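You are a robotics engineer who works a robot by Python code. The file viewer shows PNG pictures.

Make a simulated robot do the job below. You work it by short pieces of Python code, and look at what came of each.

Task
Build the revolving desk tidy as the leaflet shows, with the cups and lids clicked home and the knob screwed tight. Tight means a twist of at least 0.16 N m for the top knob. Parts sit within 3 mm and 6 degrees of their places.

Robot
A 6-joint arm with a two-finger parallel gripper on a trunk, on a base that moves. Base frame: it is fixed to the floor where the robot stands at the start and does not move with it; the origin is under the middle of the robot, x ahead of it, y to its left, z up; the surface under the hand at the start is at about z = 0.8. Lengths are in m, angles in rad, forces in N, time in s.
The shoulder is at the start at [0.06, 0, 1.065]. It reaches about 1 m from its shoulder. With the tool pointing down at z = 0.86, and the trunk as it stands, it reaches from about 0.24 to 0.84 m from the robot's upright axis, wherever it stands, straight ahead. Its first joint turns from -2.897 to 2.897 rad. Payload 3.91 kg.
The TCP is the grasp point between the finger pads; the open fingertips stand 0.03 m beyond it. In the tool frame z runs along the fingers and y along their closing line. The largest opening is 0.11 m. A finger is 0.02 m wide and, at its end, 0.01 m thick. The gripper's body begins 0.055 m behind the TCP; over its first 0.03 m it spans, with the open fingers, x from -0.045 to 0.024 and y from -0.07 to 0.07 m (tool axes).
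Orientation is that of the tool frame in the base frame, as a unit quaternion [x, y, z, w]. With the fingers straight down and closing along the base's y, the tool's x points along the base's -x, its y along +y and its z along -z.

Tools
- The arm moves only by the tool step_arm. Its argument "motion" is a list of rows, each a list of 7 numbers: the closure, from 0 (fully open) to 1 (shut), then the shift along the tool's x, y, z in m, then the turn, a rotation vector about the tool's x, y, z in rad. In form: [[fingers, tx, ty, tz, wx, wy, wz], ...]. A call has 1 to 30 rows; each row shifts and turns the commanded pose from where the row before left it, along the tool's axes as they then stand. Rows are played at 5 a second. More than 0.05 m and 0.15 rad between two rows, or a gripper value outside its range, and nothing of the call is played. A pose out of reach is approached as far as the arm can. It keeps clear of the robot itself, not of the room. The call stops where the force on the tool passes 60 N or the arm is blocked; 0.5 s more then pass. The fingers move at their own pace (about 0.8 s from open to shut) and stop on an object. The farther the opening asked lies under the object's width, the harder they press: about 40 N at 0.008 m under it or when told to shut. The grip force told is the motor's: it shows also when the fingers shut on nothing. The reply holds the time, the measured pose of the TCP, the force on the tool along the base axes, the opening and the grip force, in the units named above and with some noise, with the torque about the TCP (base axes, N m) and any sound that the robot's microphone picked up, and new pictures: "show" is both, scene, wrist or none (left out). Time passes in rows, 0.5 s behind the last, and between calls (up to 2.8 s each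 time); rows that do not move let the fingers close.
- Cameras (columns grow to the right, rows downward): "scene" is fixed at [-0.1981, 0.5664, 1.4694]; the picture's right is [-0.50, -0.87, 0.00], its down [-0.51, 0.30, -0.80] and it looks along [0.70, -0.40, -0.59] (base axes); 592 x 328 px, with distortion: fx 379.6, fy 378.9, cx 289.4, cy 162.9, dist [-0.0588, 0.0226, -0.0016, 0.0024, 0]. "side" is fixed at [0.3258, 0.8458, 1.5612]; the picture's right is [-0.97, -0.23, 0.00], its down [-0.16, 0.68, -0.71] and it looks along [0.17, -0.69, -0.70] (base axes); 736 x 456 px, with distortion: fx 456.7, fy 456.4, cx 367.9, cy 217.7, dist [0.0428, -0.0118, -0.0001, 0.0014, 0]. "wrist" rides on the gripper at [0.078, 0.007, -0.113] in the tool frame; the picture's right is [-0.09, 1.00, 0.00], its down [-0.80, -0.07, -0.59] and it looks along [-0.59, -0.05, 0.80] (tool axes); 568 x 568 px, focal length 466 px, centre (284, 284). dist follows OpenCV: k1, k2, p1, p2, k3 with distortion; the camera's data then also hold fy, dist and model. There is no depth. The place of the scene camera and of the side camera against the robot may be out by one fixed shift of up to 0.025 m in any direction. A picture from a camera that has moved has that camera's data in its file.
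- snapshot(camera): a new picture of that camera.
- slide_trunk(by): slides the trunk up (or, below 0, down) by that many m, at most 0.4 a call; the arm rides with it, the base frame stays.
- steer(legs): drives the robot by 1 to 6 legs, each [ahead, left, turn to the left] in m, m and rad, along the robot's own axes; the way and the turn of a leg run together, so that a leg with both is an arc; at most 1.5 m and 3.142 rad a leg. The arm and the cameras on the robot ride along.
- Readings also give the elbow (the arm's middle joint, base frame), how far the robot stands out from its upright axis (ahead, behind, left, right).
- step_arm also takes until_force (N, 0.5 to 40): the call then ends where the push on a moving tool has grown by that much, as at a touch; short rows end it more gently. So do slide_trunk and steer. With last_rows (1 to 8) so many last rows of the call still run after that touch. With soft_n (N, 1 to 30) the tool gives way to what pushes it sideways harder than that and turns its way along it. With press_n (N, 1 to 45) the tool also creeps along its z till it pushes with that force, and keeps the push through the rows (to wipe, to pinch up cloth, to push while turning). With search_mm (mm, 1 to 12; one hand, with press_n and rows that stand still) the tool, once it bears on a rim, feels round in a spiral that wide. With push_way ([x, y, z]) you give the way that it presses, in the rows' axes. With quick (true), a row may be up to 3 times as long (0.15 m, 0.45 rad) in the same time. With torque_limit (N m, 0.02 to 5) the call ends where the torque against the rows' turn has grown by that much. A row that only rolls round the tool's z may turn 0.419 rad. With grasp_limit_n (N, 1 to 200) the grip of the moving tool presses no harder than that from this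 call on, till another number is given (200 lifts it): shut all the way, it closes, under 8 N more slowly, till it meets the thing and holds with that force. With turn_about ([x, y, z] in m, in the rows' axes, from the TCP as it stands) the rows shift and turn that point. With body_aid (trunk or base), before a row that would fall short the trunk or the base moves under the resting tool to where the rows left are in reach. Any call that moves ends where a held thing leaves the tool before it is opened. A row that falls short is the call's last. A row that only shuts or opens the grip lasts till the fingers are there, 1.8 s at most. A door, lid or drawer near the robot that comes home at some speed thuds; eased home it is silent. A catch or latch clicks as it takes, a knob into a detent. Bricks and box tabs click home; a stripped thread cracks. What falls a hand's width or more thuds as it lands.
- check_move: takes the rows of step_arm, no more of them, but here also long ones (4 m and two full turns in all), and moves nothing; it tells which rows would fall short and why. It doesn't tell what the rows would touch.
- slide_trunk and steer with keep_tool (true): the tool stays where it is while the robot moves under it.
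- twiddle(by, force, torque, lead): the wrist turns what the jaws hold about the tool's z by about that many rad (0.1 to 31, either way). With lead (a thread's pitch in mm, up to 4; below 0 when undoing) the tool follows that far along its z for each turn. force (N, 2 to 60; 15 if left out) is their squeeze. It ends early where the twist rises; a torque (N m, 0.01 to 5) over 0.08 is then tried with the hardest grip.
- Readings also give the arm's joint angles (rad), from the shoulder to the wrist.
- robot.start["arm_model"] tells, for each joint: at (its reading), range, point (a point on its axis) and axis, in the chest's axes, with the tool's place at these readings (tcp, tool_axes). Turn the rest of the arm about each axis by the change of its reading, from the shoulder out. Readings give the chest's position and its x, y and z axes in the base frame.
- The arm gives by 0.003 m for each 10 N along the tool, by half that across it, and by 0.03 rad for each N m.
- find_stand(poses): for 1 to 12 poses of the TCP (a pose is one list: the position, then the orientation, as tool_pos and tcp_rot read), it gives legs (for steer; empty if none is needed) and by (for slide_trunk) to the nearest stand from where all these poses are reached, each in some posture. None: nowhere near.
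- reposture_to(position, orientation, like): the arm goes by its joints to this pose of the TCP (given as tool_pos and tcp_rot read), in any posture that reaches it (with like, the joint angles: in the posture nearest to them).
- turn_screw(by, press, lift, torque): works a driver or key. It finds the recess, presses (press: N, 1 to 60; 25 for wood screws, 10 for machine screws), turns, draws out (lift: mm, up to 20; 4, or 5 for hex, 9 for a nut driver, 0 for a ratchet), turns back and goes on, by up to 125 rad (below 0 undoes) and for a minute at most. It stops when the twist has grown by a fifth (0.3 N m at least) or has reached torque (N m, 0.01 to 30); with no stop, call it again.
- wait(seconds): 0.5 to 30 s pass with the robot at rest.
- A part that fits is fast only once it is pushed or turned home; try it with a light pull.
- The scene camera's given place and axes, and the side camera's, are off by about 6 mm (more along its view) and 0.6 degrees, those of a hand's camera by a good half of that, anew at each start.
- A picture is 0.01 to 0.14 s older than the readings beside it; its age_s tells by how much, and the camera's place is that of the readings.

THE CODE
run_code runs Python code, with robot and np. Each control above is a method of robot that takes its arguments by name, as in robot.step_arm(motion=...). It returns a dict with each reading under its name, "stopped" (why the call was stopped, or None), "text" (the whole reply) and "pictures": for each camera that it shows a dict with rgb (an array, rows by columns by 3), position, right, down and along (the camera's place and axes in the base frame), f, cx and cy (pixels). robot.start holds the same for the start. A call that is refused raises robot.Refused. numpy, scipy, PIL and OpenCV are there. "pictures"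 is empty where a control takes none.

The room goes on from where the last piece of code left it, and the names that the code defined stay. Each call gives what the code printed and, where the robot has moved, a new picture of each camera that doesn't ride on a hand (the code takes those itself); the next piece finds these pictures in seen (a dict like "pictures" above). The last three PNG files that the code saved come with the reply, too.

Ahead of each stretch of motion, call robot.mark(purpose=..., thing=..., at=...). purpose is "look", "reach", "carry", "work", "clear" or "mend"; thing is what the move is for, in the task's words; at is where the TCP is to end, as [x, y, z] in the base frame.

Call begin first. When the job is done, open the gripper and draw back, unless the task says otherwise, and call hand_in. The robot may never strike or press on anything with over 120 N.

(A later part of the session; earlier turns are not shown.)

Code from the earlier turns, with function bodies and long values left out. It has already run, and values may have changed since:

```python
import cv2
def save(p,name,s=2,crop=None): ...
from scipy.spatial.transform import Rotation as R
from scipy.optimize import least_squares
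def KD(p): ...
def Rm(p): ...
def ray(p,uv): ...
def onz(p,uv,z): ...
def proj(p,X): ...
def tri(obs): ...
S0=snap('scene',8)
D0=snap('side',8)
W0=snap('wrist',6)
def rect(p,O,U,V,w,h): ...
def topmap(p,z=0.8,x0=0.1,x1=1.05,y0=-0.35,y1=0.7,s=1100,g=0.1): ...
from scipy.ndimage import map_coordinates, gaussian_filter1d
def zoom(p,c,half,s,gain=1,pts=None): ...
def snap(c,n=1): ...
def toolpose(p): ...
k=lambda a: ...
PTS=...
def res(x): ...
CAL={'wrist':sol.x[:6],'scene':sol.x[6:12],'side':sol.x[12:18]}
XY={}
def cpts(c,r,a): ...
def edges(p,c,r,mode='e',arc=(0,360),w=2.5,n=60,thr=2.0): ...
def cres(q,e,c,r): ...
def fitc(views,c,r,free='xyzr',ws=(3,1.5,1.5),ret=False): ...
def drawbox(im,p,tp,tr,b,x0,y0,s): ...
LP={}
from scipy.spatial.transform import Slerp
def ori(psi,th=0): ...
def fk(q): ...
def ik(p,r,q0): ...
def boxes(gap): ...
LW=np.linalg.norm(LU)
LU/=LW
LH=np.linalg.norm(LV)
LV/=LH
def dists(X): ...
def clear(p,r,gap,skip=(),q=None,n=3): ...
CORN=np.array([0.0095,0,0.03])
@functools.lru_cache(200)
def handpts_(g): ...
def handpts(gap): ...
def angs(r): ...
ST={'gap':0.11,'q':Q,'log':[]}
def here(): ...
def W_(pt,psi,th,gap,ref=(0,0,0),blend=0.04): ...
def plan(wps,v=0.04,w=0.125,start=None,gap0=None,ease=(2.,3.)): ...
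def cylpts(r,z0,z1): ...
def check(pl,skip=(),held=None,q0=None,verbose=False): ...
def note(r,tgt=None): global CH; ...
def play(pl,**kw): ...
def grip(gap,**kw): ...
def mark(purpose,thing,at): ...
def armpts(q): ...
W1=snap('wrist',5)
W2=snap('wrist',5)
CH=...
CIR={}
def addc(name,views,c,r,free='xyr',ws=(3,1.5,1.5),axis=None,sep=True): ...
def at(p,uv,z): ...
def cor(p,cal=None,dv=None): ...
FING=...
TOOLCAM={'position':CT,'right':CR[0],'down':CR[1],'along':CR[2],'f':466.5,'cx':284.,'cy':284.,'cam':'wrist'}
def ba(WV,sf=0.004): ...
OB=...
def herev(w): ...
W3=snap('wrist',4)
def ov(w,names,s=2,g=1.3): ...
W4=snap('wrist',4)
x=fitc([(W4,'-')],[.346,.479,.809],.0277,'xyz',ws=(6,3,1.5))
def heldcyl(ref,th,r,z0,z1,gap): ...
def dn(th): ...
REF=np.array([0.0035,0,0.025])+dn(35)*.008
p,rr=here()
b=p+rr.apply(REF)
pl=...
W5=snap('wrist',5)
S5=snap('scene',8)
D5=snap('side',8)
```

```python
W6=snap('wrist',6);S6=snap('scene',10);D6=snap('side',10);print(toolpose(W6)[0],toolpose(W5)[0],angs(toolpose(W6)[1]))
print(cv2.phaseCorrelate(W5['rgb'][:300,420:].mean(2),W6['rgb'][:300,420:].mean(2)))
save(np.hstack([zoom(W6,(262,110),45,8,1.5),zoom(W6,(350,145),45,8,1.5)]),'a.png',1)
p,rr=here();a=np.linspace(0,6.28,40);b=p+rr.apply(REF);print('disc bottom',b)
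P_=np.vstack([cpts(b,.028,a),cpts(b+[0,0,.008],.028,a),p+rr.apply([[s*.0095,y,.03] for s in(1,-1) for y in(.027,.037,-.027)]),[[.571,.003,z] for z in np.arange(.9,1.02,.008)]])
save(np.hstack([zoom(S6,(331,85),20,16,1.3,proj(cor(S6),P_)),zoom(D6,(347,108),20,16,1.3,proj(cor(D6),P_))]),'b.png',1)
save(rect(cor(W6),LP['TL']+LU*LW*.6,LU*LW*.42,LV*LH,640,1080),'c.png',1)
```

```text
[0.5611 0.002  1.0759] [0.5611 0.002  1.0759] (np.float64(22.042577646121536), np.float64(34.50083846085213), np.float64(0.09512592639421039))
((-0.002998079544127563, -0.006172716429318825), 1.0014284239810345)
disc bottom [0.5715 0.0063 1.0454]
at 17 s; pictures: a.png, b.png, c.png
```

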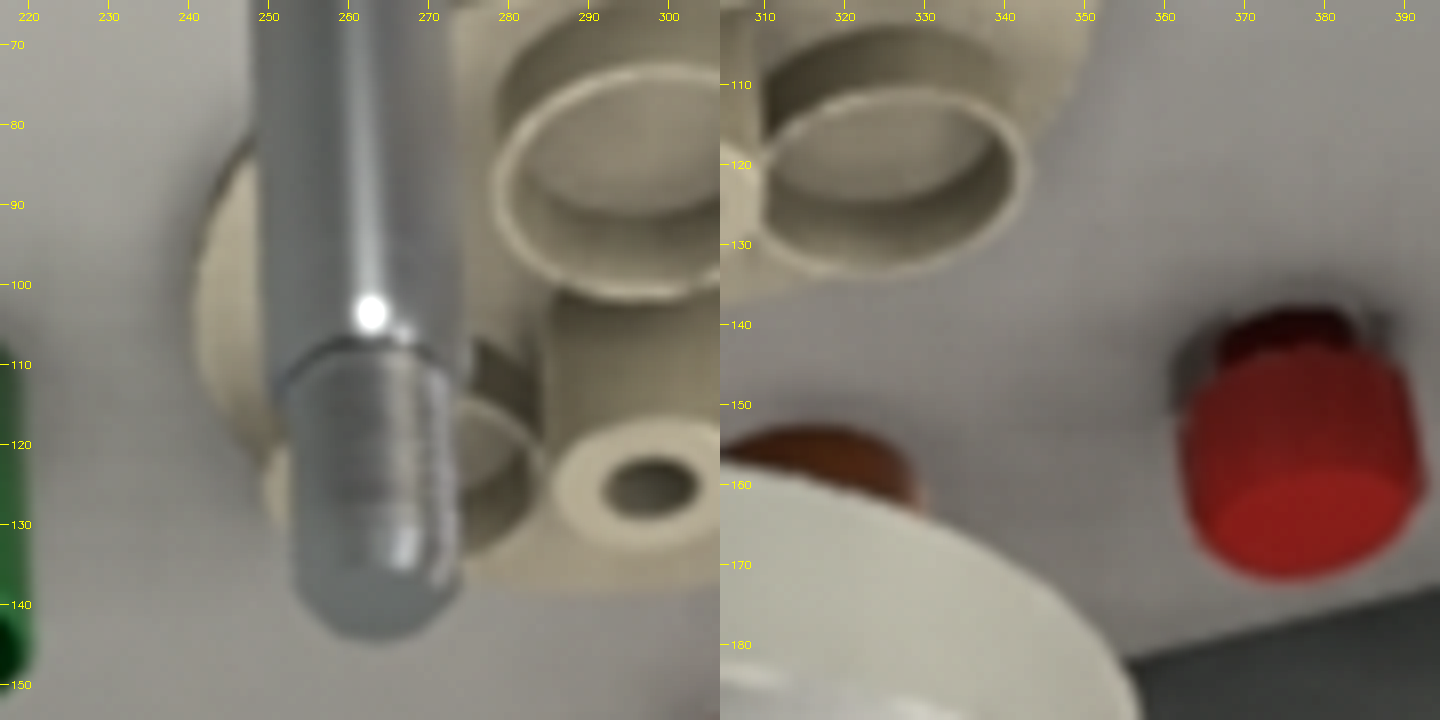

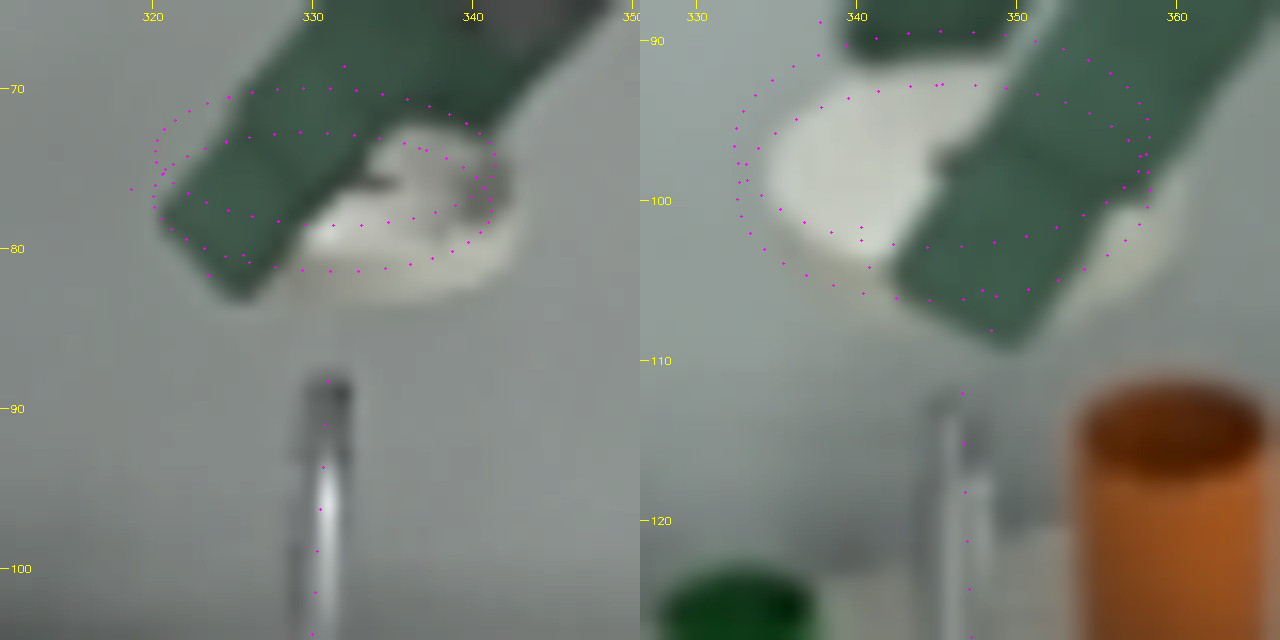

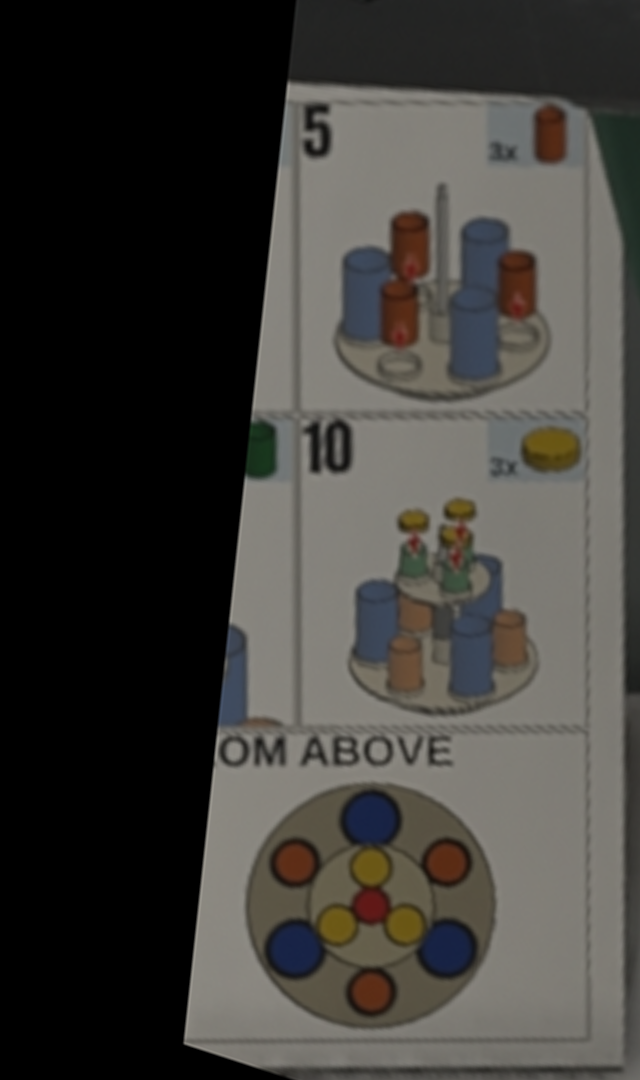

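```python
PTS['post']=[(S0,(331.0,88.4)),(D0,(346.2,112.8)),(W6,(263.5,138.6))]
PTS['shub'].append((W6,(297.7,125.4)))
def cen(p,c,r,*a,**kw):
    x=fitc([(p,*a)],c,r,'xyr',**kw);print(x);return proj(cor(p),x[0][:3])
PTS['blue3'].append((W6,cen(W6,at(W6,(131.5,193.5),.89),.022,'r')))
PTS['green2']=[(S6,cen(S6,at(S6,(281.3,109.3),.84),.0135,'r',ws=(1.5,1))),(D0,(170+418/5-.5,100+317/5-.5)),(W6,cen(W6,at(W6,(206,145),.84),.0135,'r'))]
PTS['purple']=[(D0,(170+673/5-.5,100+221/5-.5)),(W6,cen(W6,at(W6,(62.5,36),.836),.006,'+'))]
PTS['lid2']=[(S0,(313.4,113.9)),(D0,(170+568/5-.5,100+254/5-.5)),(W6,cen(W6,at(W6,(86.5,71.5),.81),.017,'e'))]
save(np.hstack([zoom(S6,(300,110),25,8,1.3,[PTS['green2'][0][1]]),zoom(S6,(327,150),30,6.67,1.3)[:400],zoom(D6,(349,183),33,6.07,1.3)[:400]]),'a.png',1)
# known world points seen by fixed cameras (held disc)
KNOWN=[(W6,REF,S6,proj(cor(S6),b)+(1.6,2.0),.4),(W6,REF,D6,proj(cor(D6),b)+(1.7,1.2),.4)]
import inspect
def ba(WV,sf=0.004):
    names=list(CIR);axes=sorted({o['axis'] for o in CIR.values()})
    c0=[np.r_[CAL[c],0][:7] for c in('wrist','scene','side')]
    x0=np.r_[np.concatenate(c0),.0092,0,np.concatenate([w.get('dv',np.zeros(6)) for w in WV]),np.concatenate([[o['x'][:2] for o in CIR.values() if o['axis']==a][0] for a in axes]),np.concatenate([CIR[n]['x'][2:] for n in names])]
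    i0=23+6*len(WV);i1=i0+2*len(axes)
    def f(x):
        cal={'wrist':x[:7],'scene':x[7:14],'side':x[14:21]};dv={id(w):x[23+6*i:29+6*i] for i,w in enumerate(WV)};cache={}
        def C(p):
            if id(p) not in cache:cache[id(p)]=cor(p,cal,dv.get(id(p)))
            return cache[id(p)]
        o=[]
        for j,n in enumerate(names):
            a=axes.index(CIR[n]['axis']);c=np.r_[x[i0+2*a:i0+2*a+2],x[i1+2*j]]
            for p,e in CIR[n]['E']:
                rr=cres(C(p),e[::3],c,x[i1+2*j+1]);rr=rr-.5*rr.mean();o.append(rr/.3*np.sqrt(5/len(rr)))
        for n,ob in PTS.items():
            ob2=[(C(p),np.array(uv)) for p,uv in ob];X,_=tri(ob2)
            for p,uv in ob2:o.append((proj(p,X)-uv)/0.45)
        w=C(TOOLCAM);o.append(((proj(w,[[a*x[21],b+np.sign(b)*x[22],.03] for (a,b),_ in FING])-[u for _,u in FING])/.8).ravel())
        for wv,ref,p,uv,sg in KNOWN+[(W0,[0,.063,.029],D0,(422.8,235.3),1.2),(W0,[.009,-.055,.03],S0,(280.5,131),1.2),(W0,[.009,.055,.03],S0,(223.6,148.3),1.2)]:
            tp,tr=toolpose(wv);o.append((proj(C(p),tp+dv[id(wv)][:3]+tr.apply(np.array(ref,float)))-uv)/sg)
        o+=[x[:3]/.003,x[3:6]/.005,[x[6]/sf,x[22]/.0003]]
        for j in(7,14):o+=[x[j:j+3]/.014,x[j+3:j+6]/.009,[x[j+6]/sf]]
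        for d in dv.values():o+=[d[:3]/.0007,d[3:]/.0015]
        return np.concatenate(o)
    s=least_squares(f,x0,x_scale=1e-3,loss='soft_l1',f_scale=2,max_nfev=12);x=s.x
    sd=np.sqrt(np.diag(np.linalg.inv(s.jac.T@s.jac)))
    CAL.update({'wrist':x[:7],'scene':x[7:14],'side':x[14:21]});print('cost',s.cost,CAL,'sd wrist',sd[:7],'finger',x[21:23])
    for i,w in enumerate(WV):w['dv']=x[23+6*i:29+6*i];print('dv',w['dv'])
    for j,n in enumerate(names):
        a=axes.index(CIR[n]['axis']);CIR[n]['x']=np.r_[x[i0+2*a:i0+2*a+2],x[i1+2*j:i1+2*j+2]];print(n,CIR[n]['x'],'sdz',round(sd[i1+2*j],4))
    for n,ob in PTS.items():
        XY[n],e=tri([(cor(p),np.array(uv)) for p,uv in ob]);print(n,XY[n],np.abs(e).max())
addc('white',[(W3,'-')],[.346,.4793,.8098],.0277);addc('whiteh',[(W3,'+')],[.346,.4793,.8102],.006)
ba([W0,W1,W2,W3,W6])
print('base',fitc([(S6,'+',(100,260)),(D6,'+',(100,260))],[.573,.004,.813],.074),fitc([(S6,'+',(-80,80)),(D6,'+',(-80,80))],[.573,.004,.803],.075))
for w in (W4,W6):
    p,rr=herev(w);x=fitc([(w,'e',(110,250)),(w,'e',(-70,70))],p+rr.apply([0.0035,0,0.025]),.0275,'xyz');y=fitc([(w,'e',(-85,85))],p+rr.apply(REF),.028,'xyz');print(x,rr.inv().apply(x[0][:3]-p),y,rr.inv().apply(y[0][:3]-p),REF)
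```

```text
(array([ 0.849 , -0.0428,  0.89  ,  0.0238]), 0.21, 60)
(array([0.8157, 0.0247, 0.84  , 0.0179]), 0.18, 59)
(array([0.8265, 0.0244, 0.84  , 0.015 ]), 0.12, 57)
(array([ 0.7279, -0.095 ,  0.836 ,  0.0059]), 0.09, 57)
(array([ 0.789 , -0.0845,  0.81  ,  0.0175]), 0.1, 60)
white wrist (array([0.3459, 0.4794, 0.8098, 0.0278]), 0.28, 53)
whiteh wrist (array([0.3461, 0.4792, 0.8102, 0.006 ]), 0.1, 60)
cost 90.94798734064128 {'wrist': array([ 0.0003, -0.0017, -0.0032,  0.0015, -0.0104, -0.0022, -0.0006]), 'scene': array([-0.0112,  0.0028,  0.0041,  0.002 , -0.001 , -0.001 , -0.0011]), 'side': array([ 0.0038,  0.0108, -0.0164,  0.0009,  0.0003,  0.0073, -0.0004])} sd wrist [0.0005 0.0004 0.0009 0.0022 0.0026 0.0014 0.003 ] finger [0.0095 0.0006]
dv [ 0.0008  0.0007  0.0002  0.0019 -0.0003 -0.0003]
dv [ 0.0008 -0.0002  0.0014  0.0006 -0.0002  0.0017]
dv [-0.0008  0.0004 -0.0002 -0.0003 -0.001  -0.0001]
dv [ 0.0002 -0.0006 -0.0003 -0.0012  0.0002 -0.0004]
dv [-0.0011 -0.0003 -0.0009 -0.001  -0.0003 -0.0004]
white [0.3465 0.4789 0.809  0.0279] sdz 0.0008
whiteh [0.3465 0.4789 0.8095 0.006 ] sdz 0.0008
hub [0.3686 0.2188 0.841  0.0119] sdz 0.0011
hubh [0.3686 0.2188 0.8417 0.0059] sdz 0.0011
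darkh [0.399  0.4503 0.8626 0.0059] sdz 0.0007
green [0.4413 0.4013 0.8424 0.0127] sdz 0.001
orange [0.4197 0.5512 0.8601 0.017 ] sdz 0.0007
s0 [0.379  0.2938 0.8145 0.0261] sdz 0.001
s4 [0.309  0.2654 0.8147 0.0211] sdz 0.0011
s1 [0.4386 0.2476 0.8154 0.0212] sdz 0.0012
s2 [0.4281 0.1728 0.8159 0.0261] sdz 0.0013
teal [0.5485 0.2693 0.8093] 0.2
hub [0.3692 0.2191 0.8404] 1.0
lid [0.4815 0.3496 0.8095] 0.3
white [0.3465 0.479  0.809 ] 0.2
dark [0.3989 0.4504 0.8624] 0.2
green [0.4425 0.4018 0.8404] 0.2
orange [0.4189 0.5511 0.8595] 0.6
shub [0.7838 0.1071 0.8295] 0.4
blue3 [ 0.8462 -0.0427  0.8895] 0.3
or3 [ 0.6062 -0.2379  0.8583] 0.1
gr3 [ 0.6731 -0.1903  0.8411] 0.3
blue1 [0.2534 0.3959 0.8882] 0.1
blue2 [0.179  0.3189 0.8895] 0.3
post [0.5745 0.0043 1.0143] 0.4
green2 [0.822  0.0241 0.8406] 0.2
purple [ 0.7266 -0.0956  0.8346] 0.1
lid2 [ 0.7865 -0.085   0.8092] 0.3
base (array([0.5749, 0.0035, 0.8109, 0.0733]), 0.1, 118) (array([0.5748, 0.0032, 0.8016, 0.0742]), 0.09, 120)
(array([0.3482, 0.4799, 0.8099, 0.0275]), 0.1, 106) [ 0.0038 -0.      0.0242] (array([0.3478, 0.4793, 0.8018, 0.028 ]), 0.2, 60) [0.0091 0.0001 0.0304] [0.0081 0.     0.0316]
(array([0.5721, 0.0067, 1.0517, 0.0275]), 0.22, 98) [0.0025 0.     0.0267] (array([0.5688, 0.0055, 1.0452, 0.028 ]), 0.14, 48) [0.0091 0.0001 0.0301] [0.0081 0.     0.0316]
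at 17 s; pictures: a.png
```

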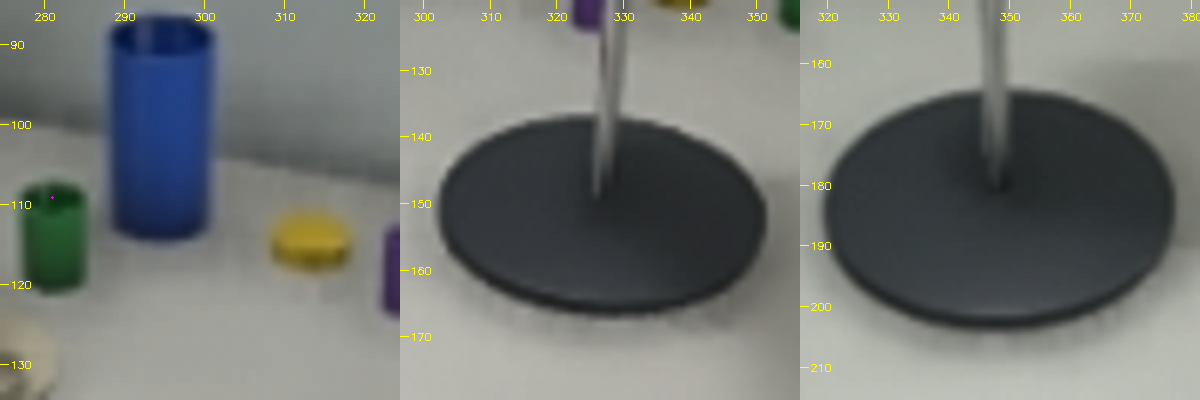

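```python
TZ=.8012
POST=np.array([.5746,.0041]);OB['post']=[*POST,.005,TZ,1.0143];OB['base']=[*POST,.075,TZ,.811]
REF=np.array([.0085,0,.031])
pl=plan([W_([*POST,1.028],22,35.2,.044,REF,blend=.008),W_([*POST,0.990],22,35.2,.044,REF)],start=herev(W6),v=.005)
r=play(pl,until_force=2.5)
W7=snap('wrist',4)
save(ov(W7,['post']),'a.png',1);save(zoom(W7,(277,215),90,6,1.3),'b.png',1)
```

```text
t 19.5 stop stopped in row 11: the force on the tool changed by as much as was asked; the commanded pose now lies on the row's line, as far along as the tool got pos [ 0.5663 -0.0004  1.0345] read [0.5661, 0.0005, 1.0338] ang [22.1  35.05  0.05] F [-0.3, 0.0, 0.0] M [0.02, -0.01, -0.03] gap 0.054 grip 17.8 {"joints allow a turn about the tool's z of": [3.316, -2.443], 'stopped in row 11': "the force on the tool changed by as much as was asked; the commanded pose now lies on the row's line, as far along as the tool got"} err mm [ 1.8 -0.4 14.2]
at 19 s; pictures: scene, side, a.png, b.png
```

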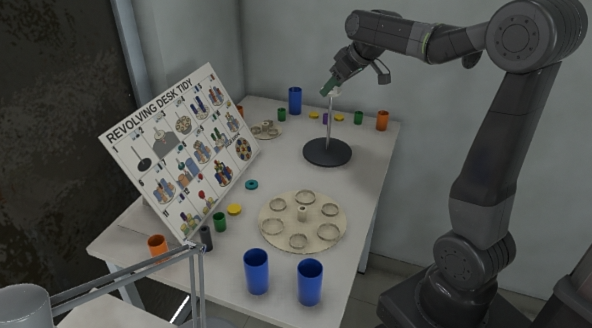

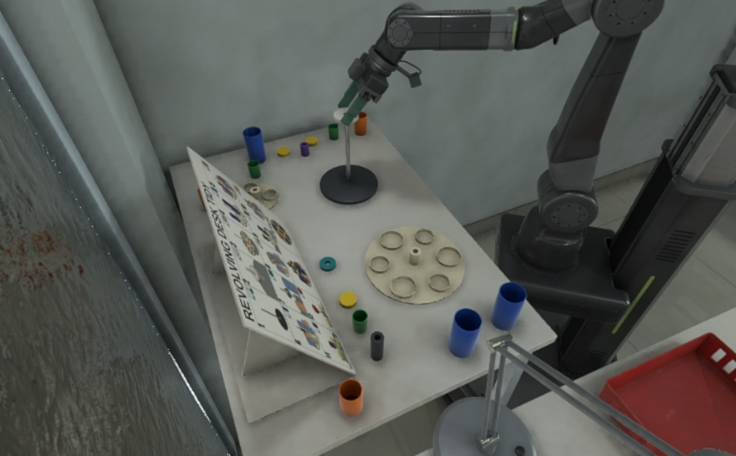

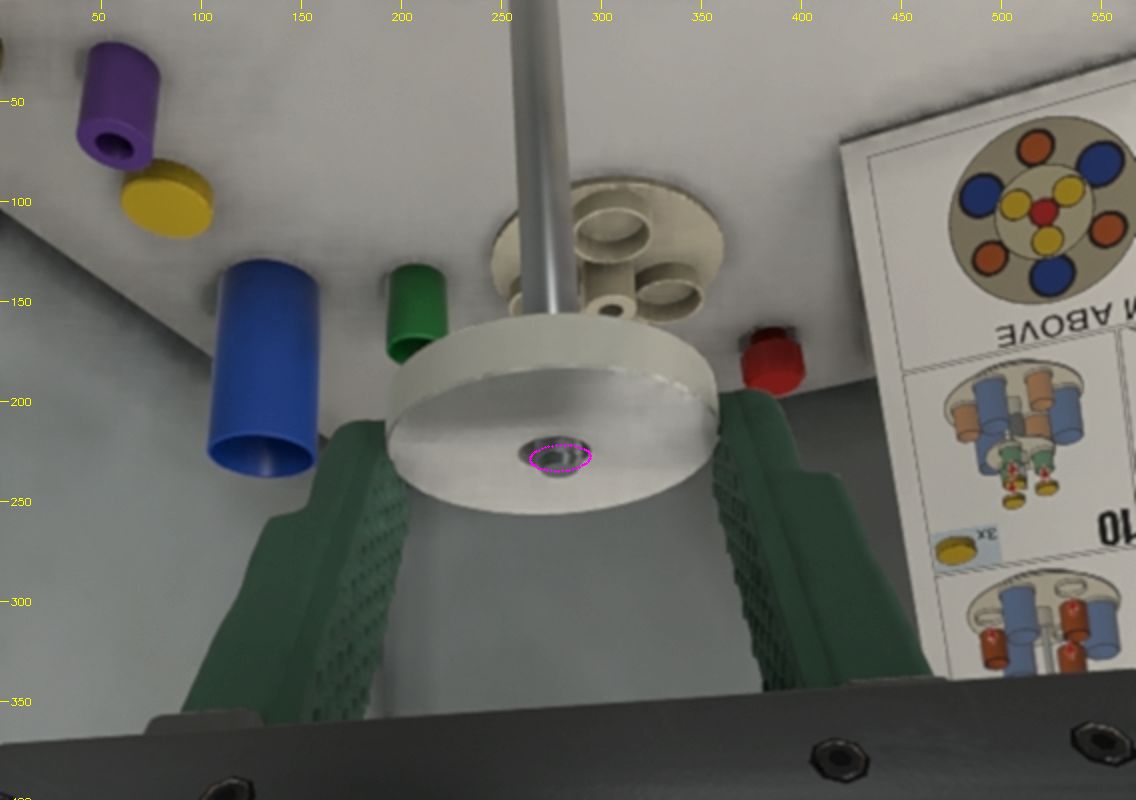

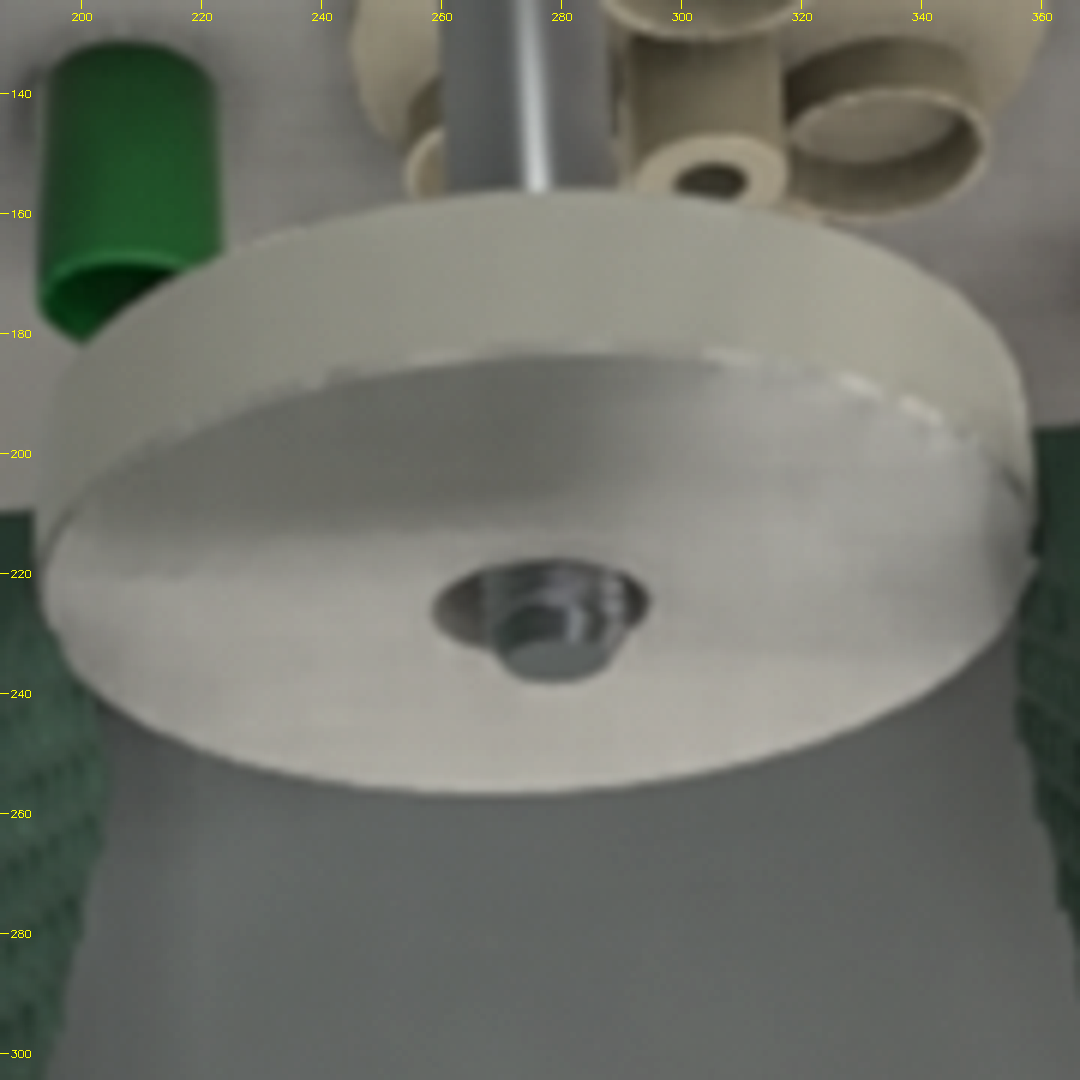

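```python
S7=snap('scene',10);D7=snap('side',10)
p,rr=here();b7=p+rr.apply(REF);print(b7)
def shift(A,B,box,guess):
    x0,y0,x1,y1=box;a=A['rgb'].astype(np.float32);b=B['rgb'].astype(np.float32);xs,ys=np.meshgrid(np.arange(x0,x1),np.arange(y0,y1))
    def f(s):return np.concatenate([(map_coordinates(b[...,c],[ys+s[1],xs+s[0]],order=3)*s[2]-a[y0:y1,x0:x1,c]).ravel() for c in range(3)])
    return least_squares(f,[*guess,1.],loss='cauchy',f_scale=4,diff_step=1e-3).x
p6,r6=herev(W6);b6=p6+r6.apply(REF)
sd_=shift(D6,D7,(333,88,362,108),proj(cor(D7),b7)-proj(cor(D6),b6));ss_=shift(S6,S7,(319,64,343,83),proj(cor(S7),b7)-proj(cor(S6),b6));print(sd_,ss_)
print(tri([(cor(D7),proj(cor(D6),b6)+sd_[:2]),(cor(S7),proj(cor(S6),b6)+ss_[:2])]))
x=fitc([(W7,'+',(-110,110))],b7+[0,0,.008],.006,'xy');print(x,at(W7,(278.7,234.5),1.0143+.0009),at(W7,(278.7,234.5),1.016))
for w,vs in((W6,(20,40,50)),(W7,(20,50,75))):
    for v in vs:
        l=w['rgb'][v-2:v+3].astype(float).mean(0);d=l[:,2]-l[:,0];print(v,np.round(l[240:292,0]).astype(int).tolist())
save(np.hstack([zoom(S7,(331,92),20,16,1.3),zoom(D7,(347,118),20,16,1.3)]),'b.png',1)
```

```text
[0.5763 0.0037 1.0042]
[-1.7205 15.9446  1.0268] [-1.532  13.506   1.0277]
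(array([0.5756, 0.0033, 1.0022]), [array([0., 0.]), array([ 0., -0.])])
(array([0.5767, 0.0038, 1.0122, 0.006 ]), 0.15, 60) [0.5772 0.0045 1.0152] [0.5755 0.0039 1.016 ]
20 [118, 118, 118, 117, 119, 114, 93, 75, 72, 72, 70, 68, 66, 64, 62, 62, 63, 65, 69, 70, 70, 71, 73, 77, 80, 83, 85, 87, 89, 94, 107, 119, 122, 121, 121, 120, 120, 120, 120, 120, 120, 121, 121, 121, 121, 121, 121, 121, 121, 121, 121, 121]
40 [116, 116, 116, 116, 116, 118, 112, 85, 68, 67, 67, 67, 66, 64, 62, 61, 60, 61, 66, 71, 72, 70, 69, 71, 74, 78, 81, 84, 86, 86, 89, 101, 117, 120, 120, 119, 119, 119, 119, 119, 119, 119, 119, 119, 119, 119, 119, 119, 119, 119, 119, 120]
50 [115, 114, 115, 115, 115, 116, 113, 94, 70, 64, 67, 68, 68, 66, 64, 61, 59, 60, 63, 70, 74, 73, 69, 68, 69, 72, 76, 79, 82, 83, 82, 90, 107, 118, 118, 117, 117, 115, 115, 115, 115, 114, 115, 114, 115, 114, 114, 113, 112, 112, 111, 110]
20 [121, 121, 121, 121, 121, 121, 121, 121, 121, 121, 121, 120, 120, 121, 116, 94, 80, 78, 77, 77, 75, 73, 71, 70, 69, 69, 70, 71, 74, 75, 77, 79, 83, 86, 89, 92, 93, 94, 93, 98, 112, 122, 123, 123, 123, 123, 124, 124, 124, 124, 124, 124]
50 [119, 119, 119, 119, 119, 119, 119, 119, 119, 119, 120, 120, 119, 119, 121, 117, 100, 78, 71, 72, 72, 71, 70, 67, 64, 62, 60, 61, 63, 66, 66, 66, 70, 73, 76, 81, 85, 88, 89, 88, 88, 95, 110, 120, 122, 121, 122, 122, 122, 122, 122, 123]
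75 [117, 117, 116, 117, 117, 116, 117, 117, 117, 117, 117, 117, 117, 118, 118, 119, 117, 103, 78, 68, 69, 69, 70, 68, 67, 64, 63, 61, 61, 64, 69, 73, 73, 72, 73, 75, 79, 82, 85, 87, 89, 89, 90, 97, 113, 120, 120, 119, 120, 120, 120, 120]
at 19 s; pictures: b.png
```

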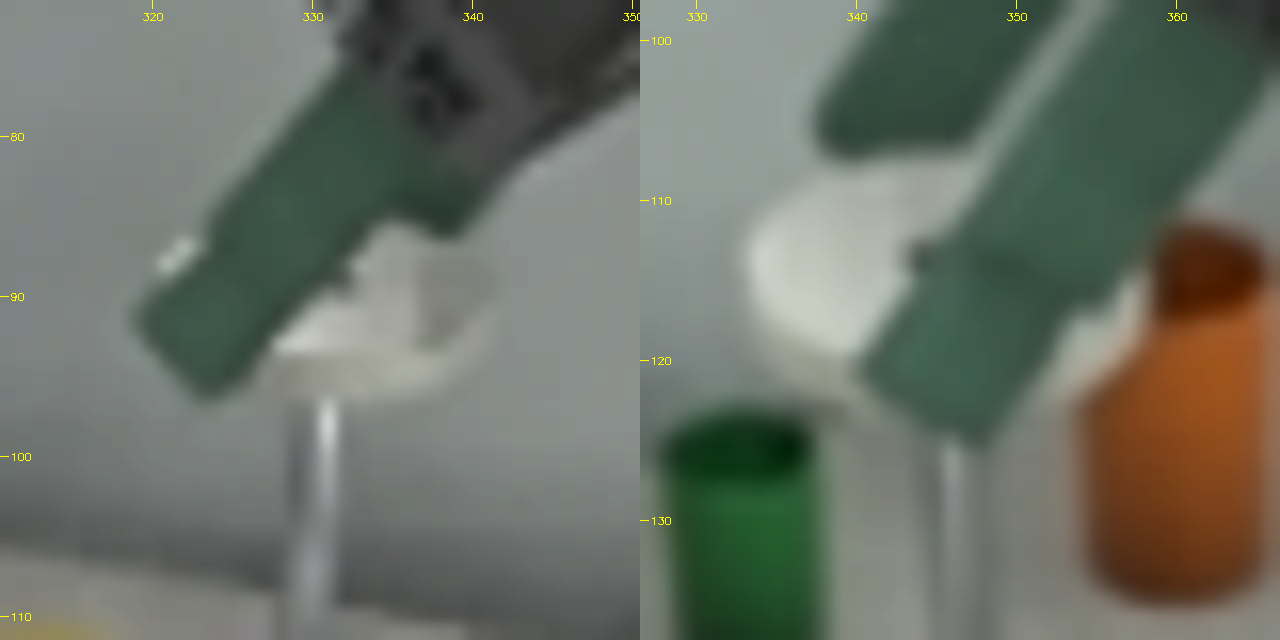

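```python
L=[R.from_quat(l[3]) for l in ST['log']];RC=ori(0,0)
for i,t_,f in[(0,ori(65,35),1),(1,ori(65,35),1),(2,ori(65,35),1),(4,ori(22,35),1),(5,ori(22,35.2),.77)]:
    RC=RC*R.from_rotvec((L[i].inv()*t_).as_rotvec()*f);print(np.round(angs(RC),2),np.round(angs(L[i+1]),2),np.round(angs(R.from_quat(ST['log'][i+1][1])),2))
ST['RC']=RC;ST['PC']=np.array([.5756,.0036,1.0028])-ori(22,35).apply(REF)
_plan=plan
def plan(wps,start=None,**kw):
    return _plan(wps,start=(ST['PC'] if start is None else np.array(start),ST['RC']),**kw)|{'p0':ST['PC'] if start is None else np.array(start)}
import re
def meas():
    r=ST['last'];return (here()[0]+np.array(r['tool_pos'])+[0,-.0003,.0008])/2
def note(r,tgt=None):
    global CH
    ST['q']=np.array(r['joint angles']);CH=np.array(r['chest position']);p,rr=here();ST['last']=r
    ST['log'].append((r['tool_pos'],r['tcp_rot'],p,rr.as_quat(),r['joint angles'],r['chest position'],ST['PC'].copy(),ST['RC'].as_quat()))
    ex={k_:v for k_,v in r.items() if k_ not in robot.start and k_!='pictures' and not k_.startswith(('joints allow','stopped'))}
    print('t',r['clock'],'stop',r['stopped'],'| pos',meas(),'cam-cmd',np.round((p-ST['PC'])*1e3,1),'read-cmd',np.round((r['tool_pos']-ST['PC'])*1e3,1),'ang',np.round(angs(rr),2),'F',r['ft_force'],'M',r['moment'],'gap',r['finger_gap'],'grip',r['gripper_force'],ex)
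    return r
def play(pl,**kw):
    rows=pl['rows'];n=int(np.ceil(len(rows)/30));m=int(np.ceil(len(rows)/n));P=[(pl['p0'],ST['RC'],ST['gap'])]+pl['poses'];end=P[-1]
    for i in range(0,len(rows),m):
        r=robot.step_arm(motion=rows[i:i+m],**kw)
        if r['stopped']:
            ST['last']=r;mm=re.search(r'row (\d+)',r['stopped']);j=i+int(mm.group(1)) if mm else min(i+m,len(rows))
            a,b=P[j-1][0],P[j][0];d=b-a;t=(meas()-a)@d/max(d@d,1e-12);end=(a+t*d,Slerp([0,1],R.concatenate([P[j-1][1],P[j][1]]))(np.clip(t,0,1)),P[j][2]);break
    ST['PC'],ST['RC'],ST['gap']=np.array(end[0]),end[1],end[2]
    return note(r)
pl=plan([W_([.5745,.004,1.003],22,35,.044,REF,blend=0),W_([.5745,.004,.975],22,35,.044,REF)],v=.005,ease=(4,2))
r=play(pl,until_force=3)
W8=snap('wrist',4);save(zoom(W8,(277,260),110,5,1.3),'b.png',1)
```

```text
[65.06 35.11  0.2 ] [65.01 35.23  0.21] [64.98 35.02  0.19]
[65.05 34.88 -0.  ] [65.02 35.08 -0.17] [64.99 34.88 -0.28]
[65.03 34.8   0.16] [65.04 35.19  0.23] [65.02 34.98  0.34]
[22.06 34.54 -0.13] [22.04 34.5   0.1 ] [22.1  34.26  0.07]
[22.03 35.08 -0.2 ] [22.1  35.05  0.05] [22.1  34.97 -0.07]
t 21.6 stop None | pos [ 0.564  -0.0009  1.0054] cam-cmd [-1.  -1.5 -0.2] read-cmd [ 0.1  0.2 -0.5] ang [22.03 35.15  0.02] F [0.8, 1.1, -0.4] M [0.04, 0.0, -0.02] gap 0.054 grip 18.8 {}
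at 22 s; pictures: scene, side, b.png
```

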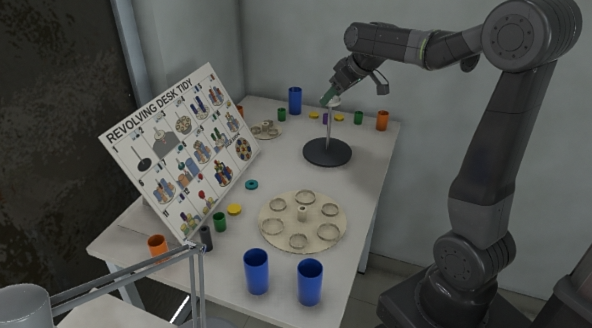

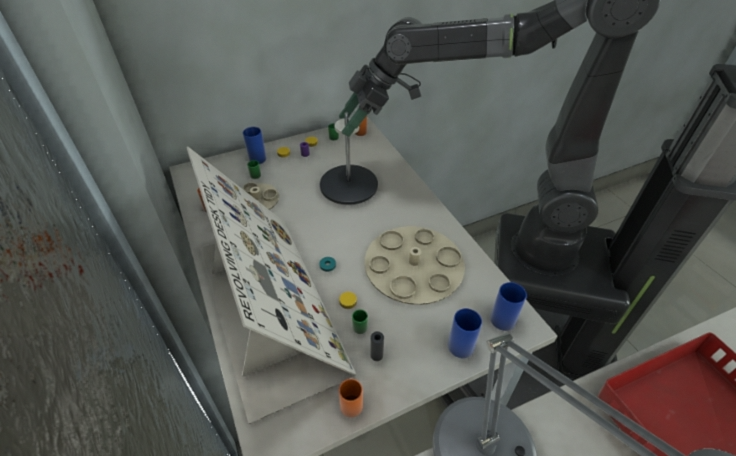

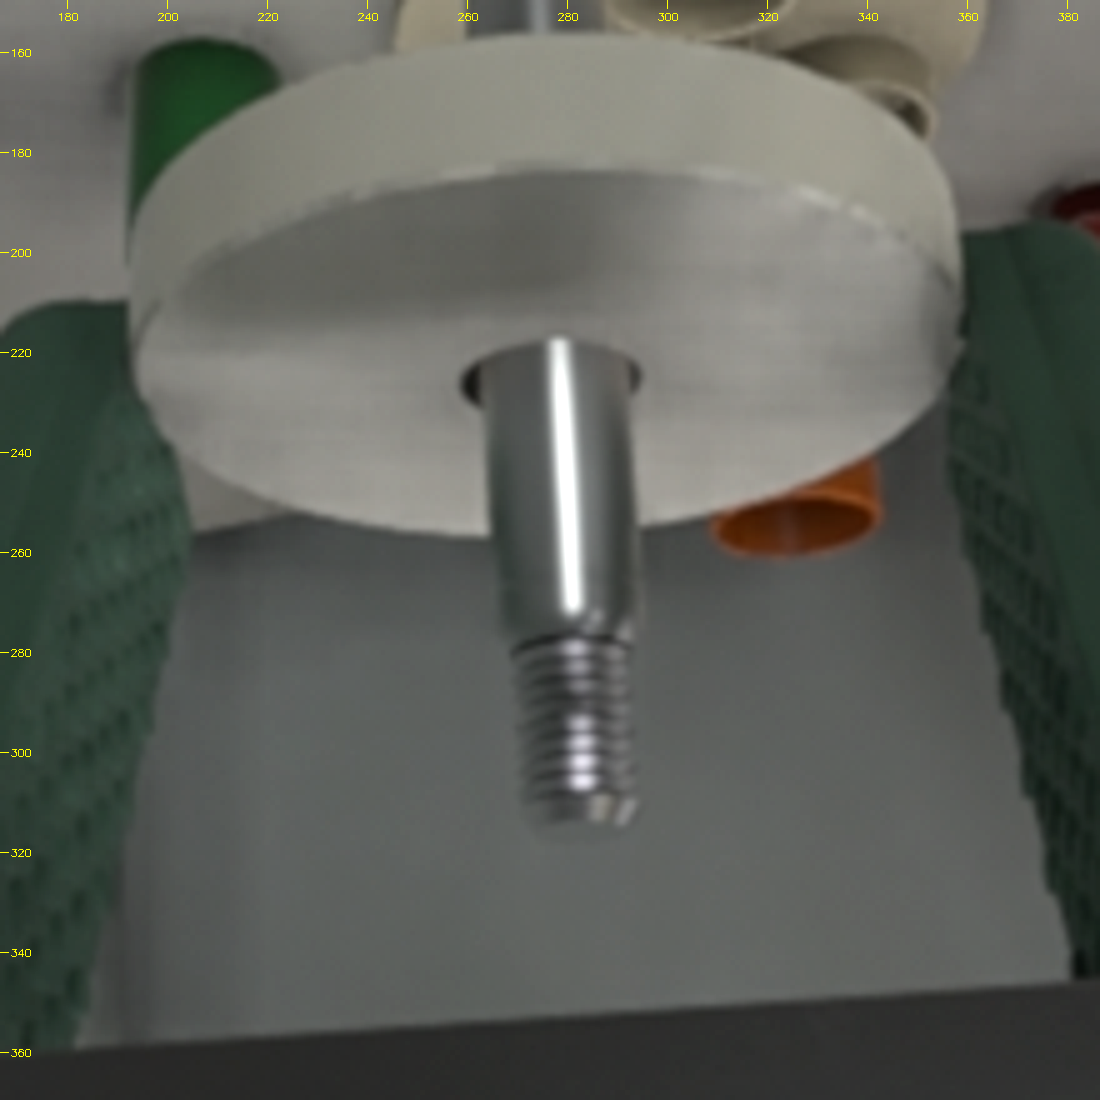

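```python
pl=plan([W_([.5747,.0040,.8095],22,35.3,.044,REF)],v=.008,ease=(1,2));check(pl,skip=('base','table'))
r=play(pl,until_force=4)
W9=snap('wrist',4);save(ov(W9,['base']),'b.png',1)
```

```text
rows 22 ikerr 0.0000 maxdq 0.02 min|q6| 0.43 qend [-0.04  0.44  0.    1.72  0.48  0.43 -0.73]
   [(0.0074, 'post', 'box', 9), (0.127, 'tray', 'rail', 21), (0.1534, 'base', 'arm', 21), (0.1558, 'table', 'arm', 21), (0.156, 'or3', 'rail', 21), (0.1573, 'green3', 'rail', 20)]
t 28.8 stop stopped in row 22: the force on the tool changed by as much as was asked; the commanded pose now lies on the row's line, as far along as the tool got | pos [0.5638 0.0011 0.8489] cam-cmd [-1.1  1.5  0.3] read-cmd [-0.3  1.1 -1.1] ang [21.94 35.78 -0.03] F [2.2, -1.9, -1.2] M [-0.01, -0.02, -0.04] gap 0.054 grip 18.5 {}
at 29 s; pictures: scene, side, b.png
```

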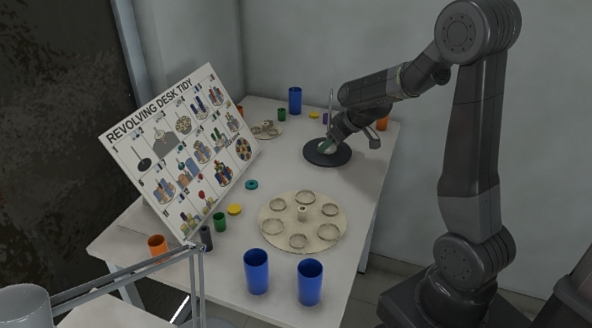

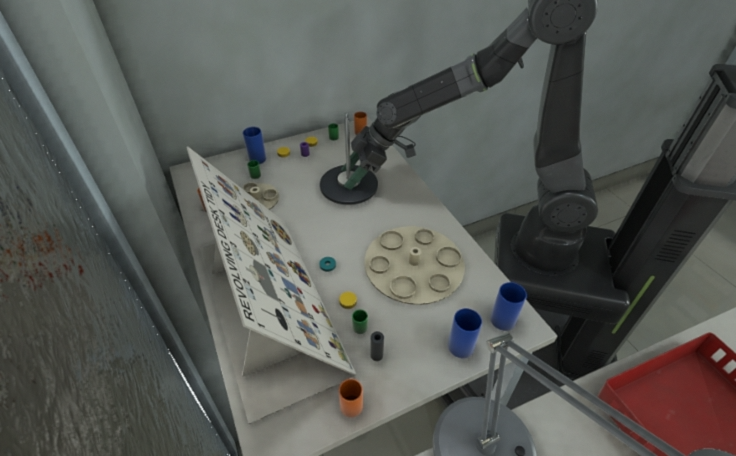

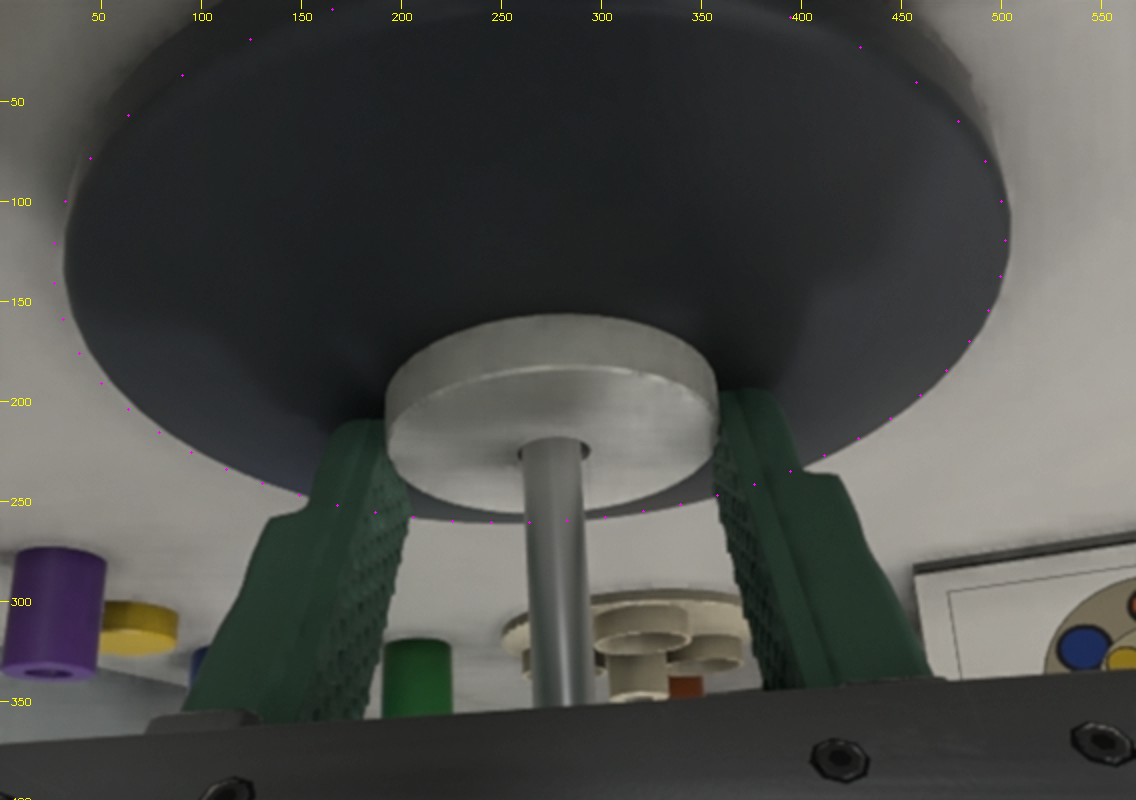

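```python
def basepos():
    S=snap('scene',5);D=snap('side',5)
    return shift(D6,D,(318,180,340,206),(0,0)),shift(S6,S,(300,150,325,170),(0,0))
def shift(A,B,box,guess):
    x0,y0,x1,y1=box;a=A['rgb'].astype(float);b=B['rgb'].astype(float);xs,ys=np.meshgrid(np.arange(x0,x1),np.arange(y0,y1))
    from scipy.ndimage import spline_filter
    bs=[spline_filter(b[...,c]) for c in range(3)]
    def f(s):return np.concatenate([(map_coordinates(bs[c],[ys+s[1],xs+s[0]],order=3,prefilter=False)*s[2]-a[y0:y1,x0:x1,c]).ravel() for c in range(3)])
    return least_squares(f,[*guess,1.],loss='cauchy',f_scale=4).x
print(basepos())
pl=plan([W_([.5752,.0036,.8095],22,35.3,.044,REF)],v=.004,ease=(1,2))
r=play(pl,until_force=4)
W9=snap('wrist',4);save(ov(W9,['base']),'b.png',1)
```

```text
(array([ 0.0064, -0.0071,  1.0076]), array([ 0.0155, -0.0001,  1.0112]))
t 29.8 stop stopped in row 3: the force on the tool changed by as much as was asked; the commanded pose now lies on the row's line, as far along as the tool got | pos [0.5638 0.0011 0.8489] cam-cmd [-1.1  1.6  0.2] read-cmd [-0.2  1.2 -1.1] ang [21.93 35.76 -0.04] F [0.4, -2.1, -0.8] M [-0.06, -0.02, -0.01] gap 0.054 grip 18.6 {}
at 30 s; pictures: scene, side, b.png
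```

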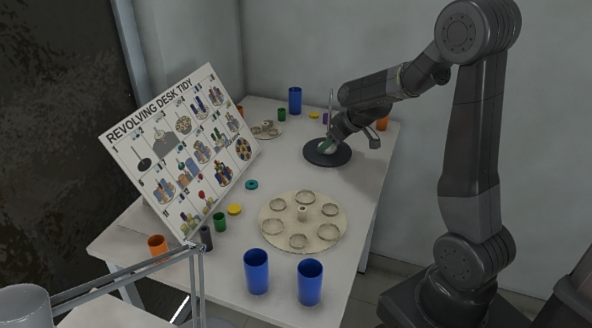

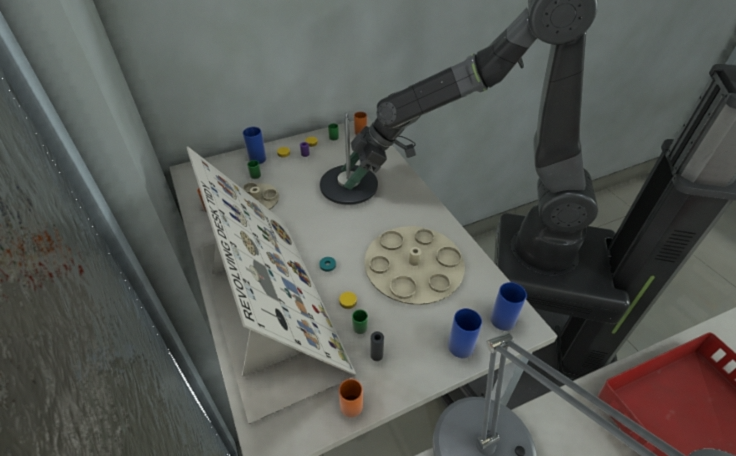

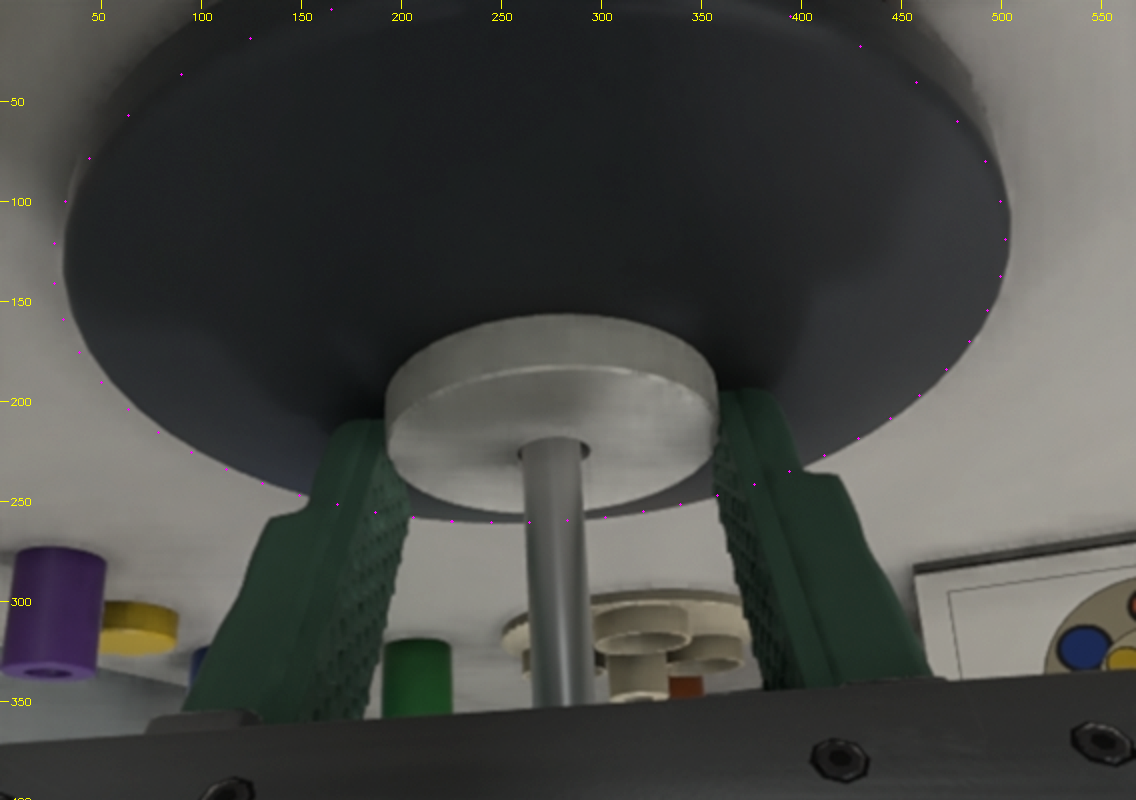

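```python
print('post foot',tri([(cor(S6),(327,148.6)),(cor(D6),(348.2,180))]))
OB['white']=[*POST,.028,.818,.826];OB['tray']=[.3688,.2189,.108,TZ,.815];OB['hub']=[.3688,.2189,.012,TZ,.841]
def hd(psi):return np.array([np.cos(np.radians(psi)),np.sin(np.radians(psi)),0])
GH=CORN+ori(0,36).inv().apply([.002,0,0])
H=np.array([.3688,.2189,.813])
ST['gap']=.066
pl=plan([W_(np.r_[POST,.865]-hd(22)*.05,22,35.3,.066,REF,blend=.03),W_(H+[0,0,.06]-hd(65)*.02,65,36,.04,GH,blend=.04),W_(H,65,36,.04,GH)])
ok=check(pl,skip=('table',));print(robot.check_move(motion=pl['rows'])['text'])
if ok[0]>0.002 and ok[2]<.3:
    mark('clear','white disc',ST['PC']);grip(.066)
    mark('reach','large tray',pl['poses'][-1][0]);play(pl)
    W10=snap('wrist',4);save(ov(W10,['hub']),'b.png',1)
    print(fitc([(W10,'e')],[*H[:2],.841],.0118,'xyz'),fitc([(W10,'+')],[*H[:2],.8415],.006,'xyz'))
```

```text
post foot (array([0.5756, 0.0019, 0.8154]), [array([ 0.1, -0.1]), array([0. , 0.2])])
rows 13 ikerr 0.0000 maxdq 0.09 min|q6| 0.47 qend [-0.56  0.19  0.    2.01  0.72  0.5  -1.14]
   [(-0.002, 'tray', 'fL', 12), (0.007, 'white', 'fR', 0), (0.008, 'hub', 'fR', 11), (0.017, 'base', 'fL', 0), (0.0172, 'post', 'box', 0), (0.135, 'blue2', 'rail', 12)]
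every row is in reach
at 30 s; pictures: scene, side
```

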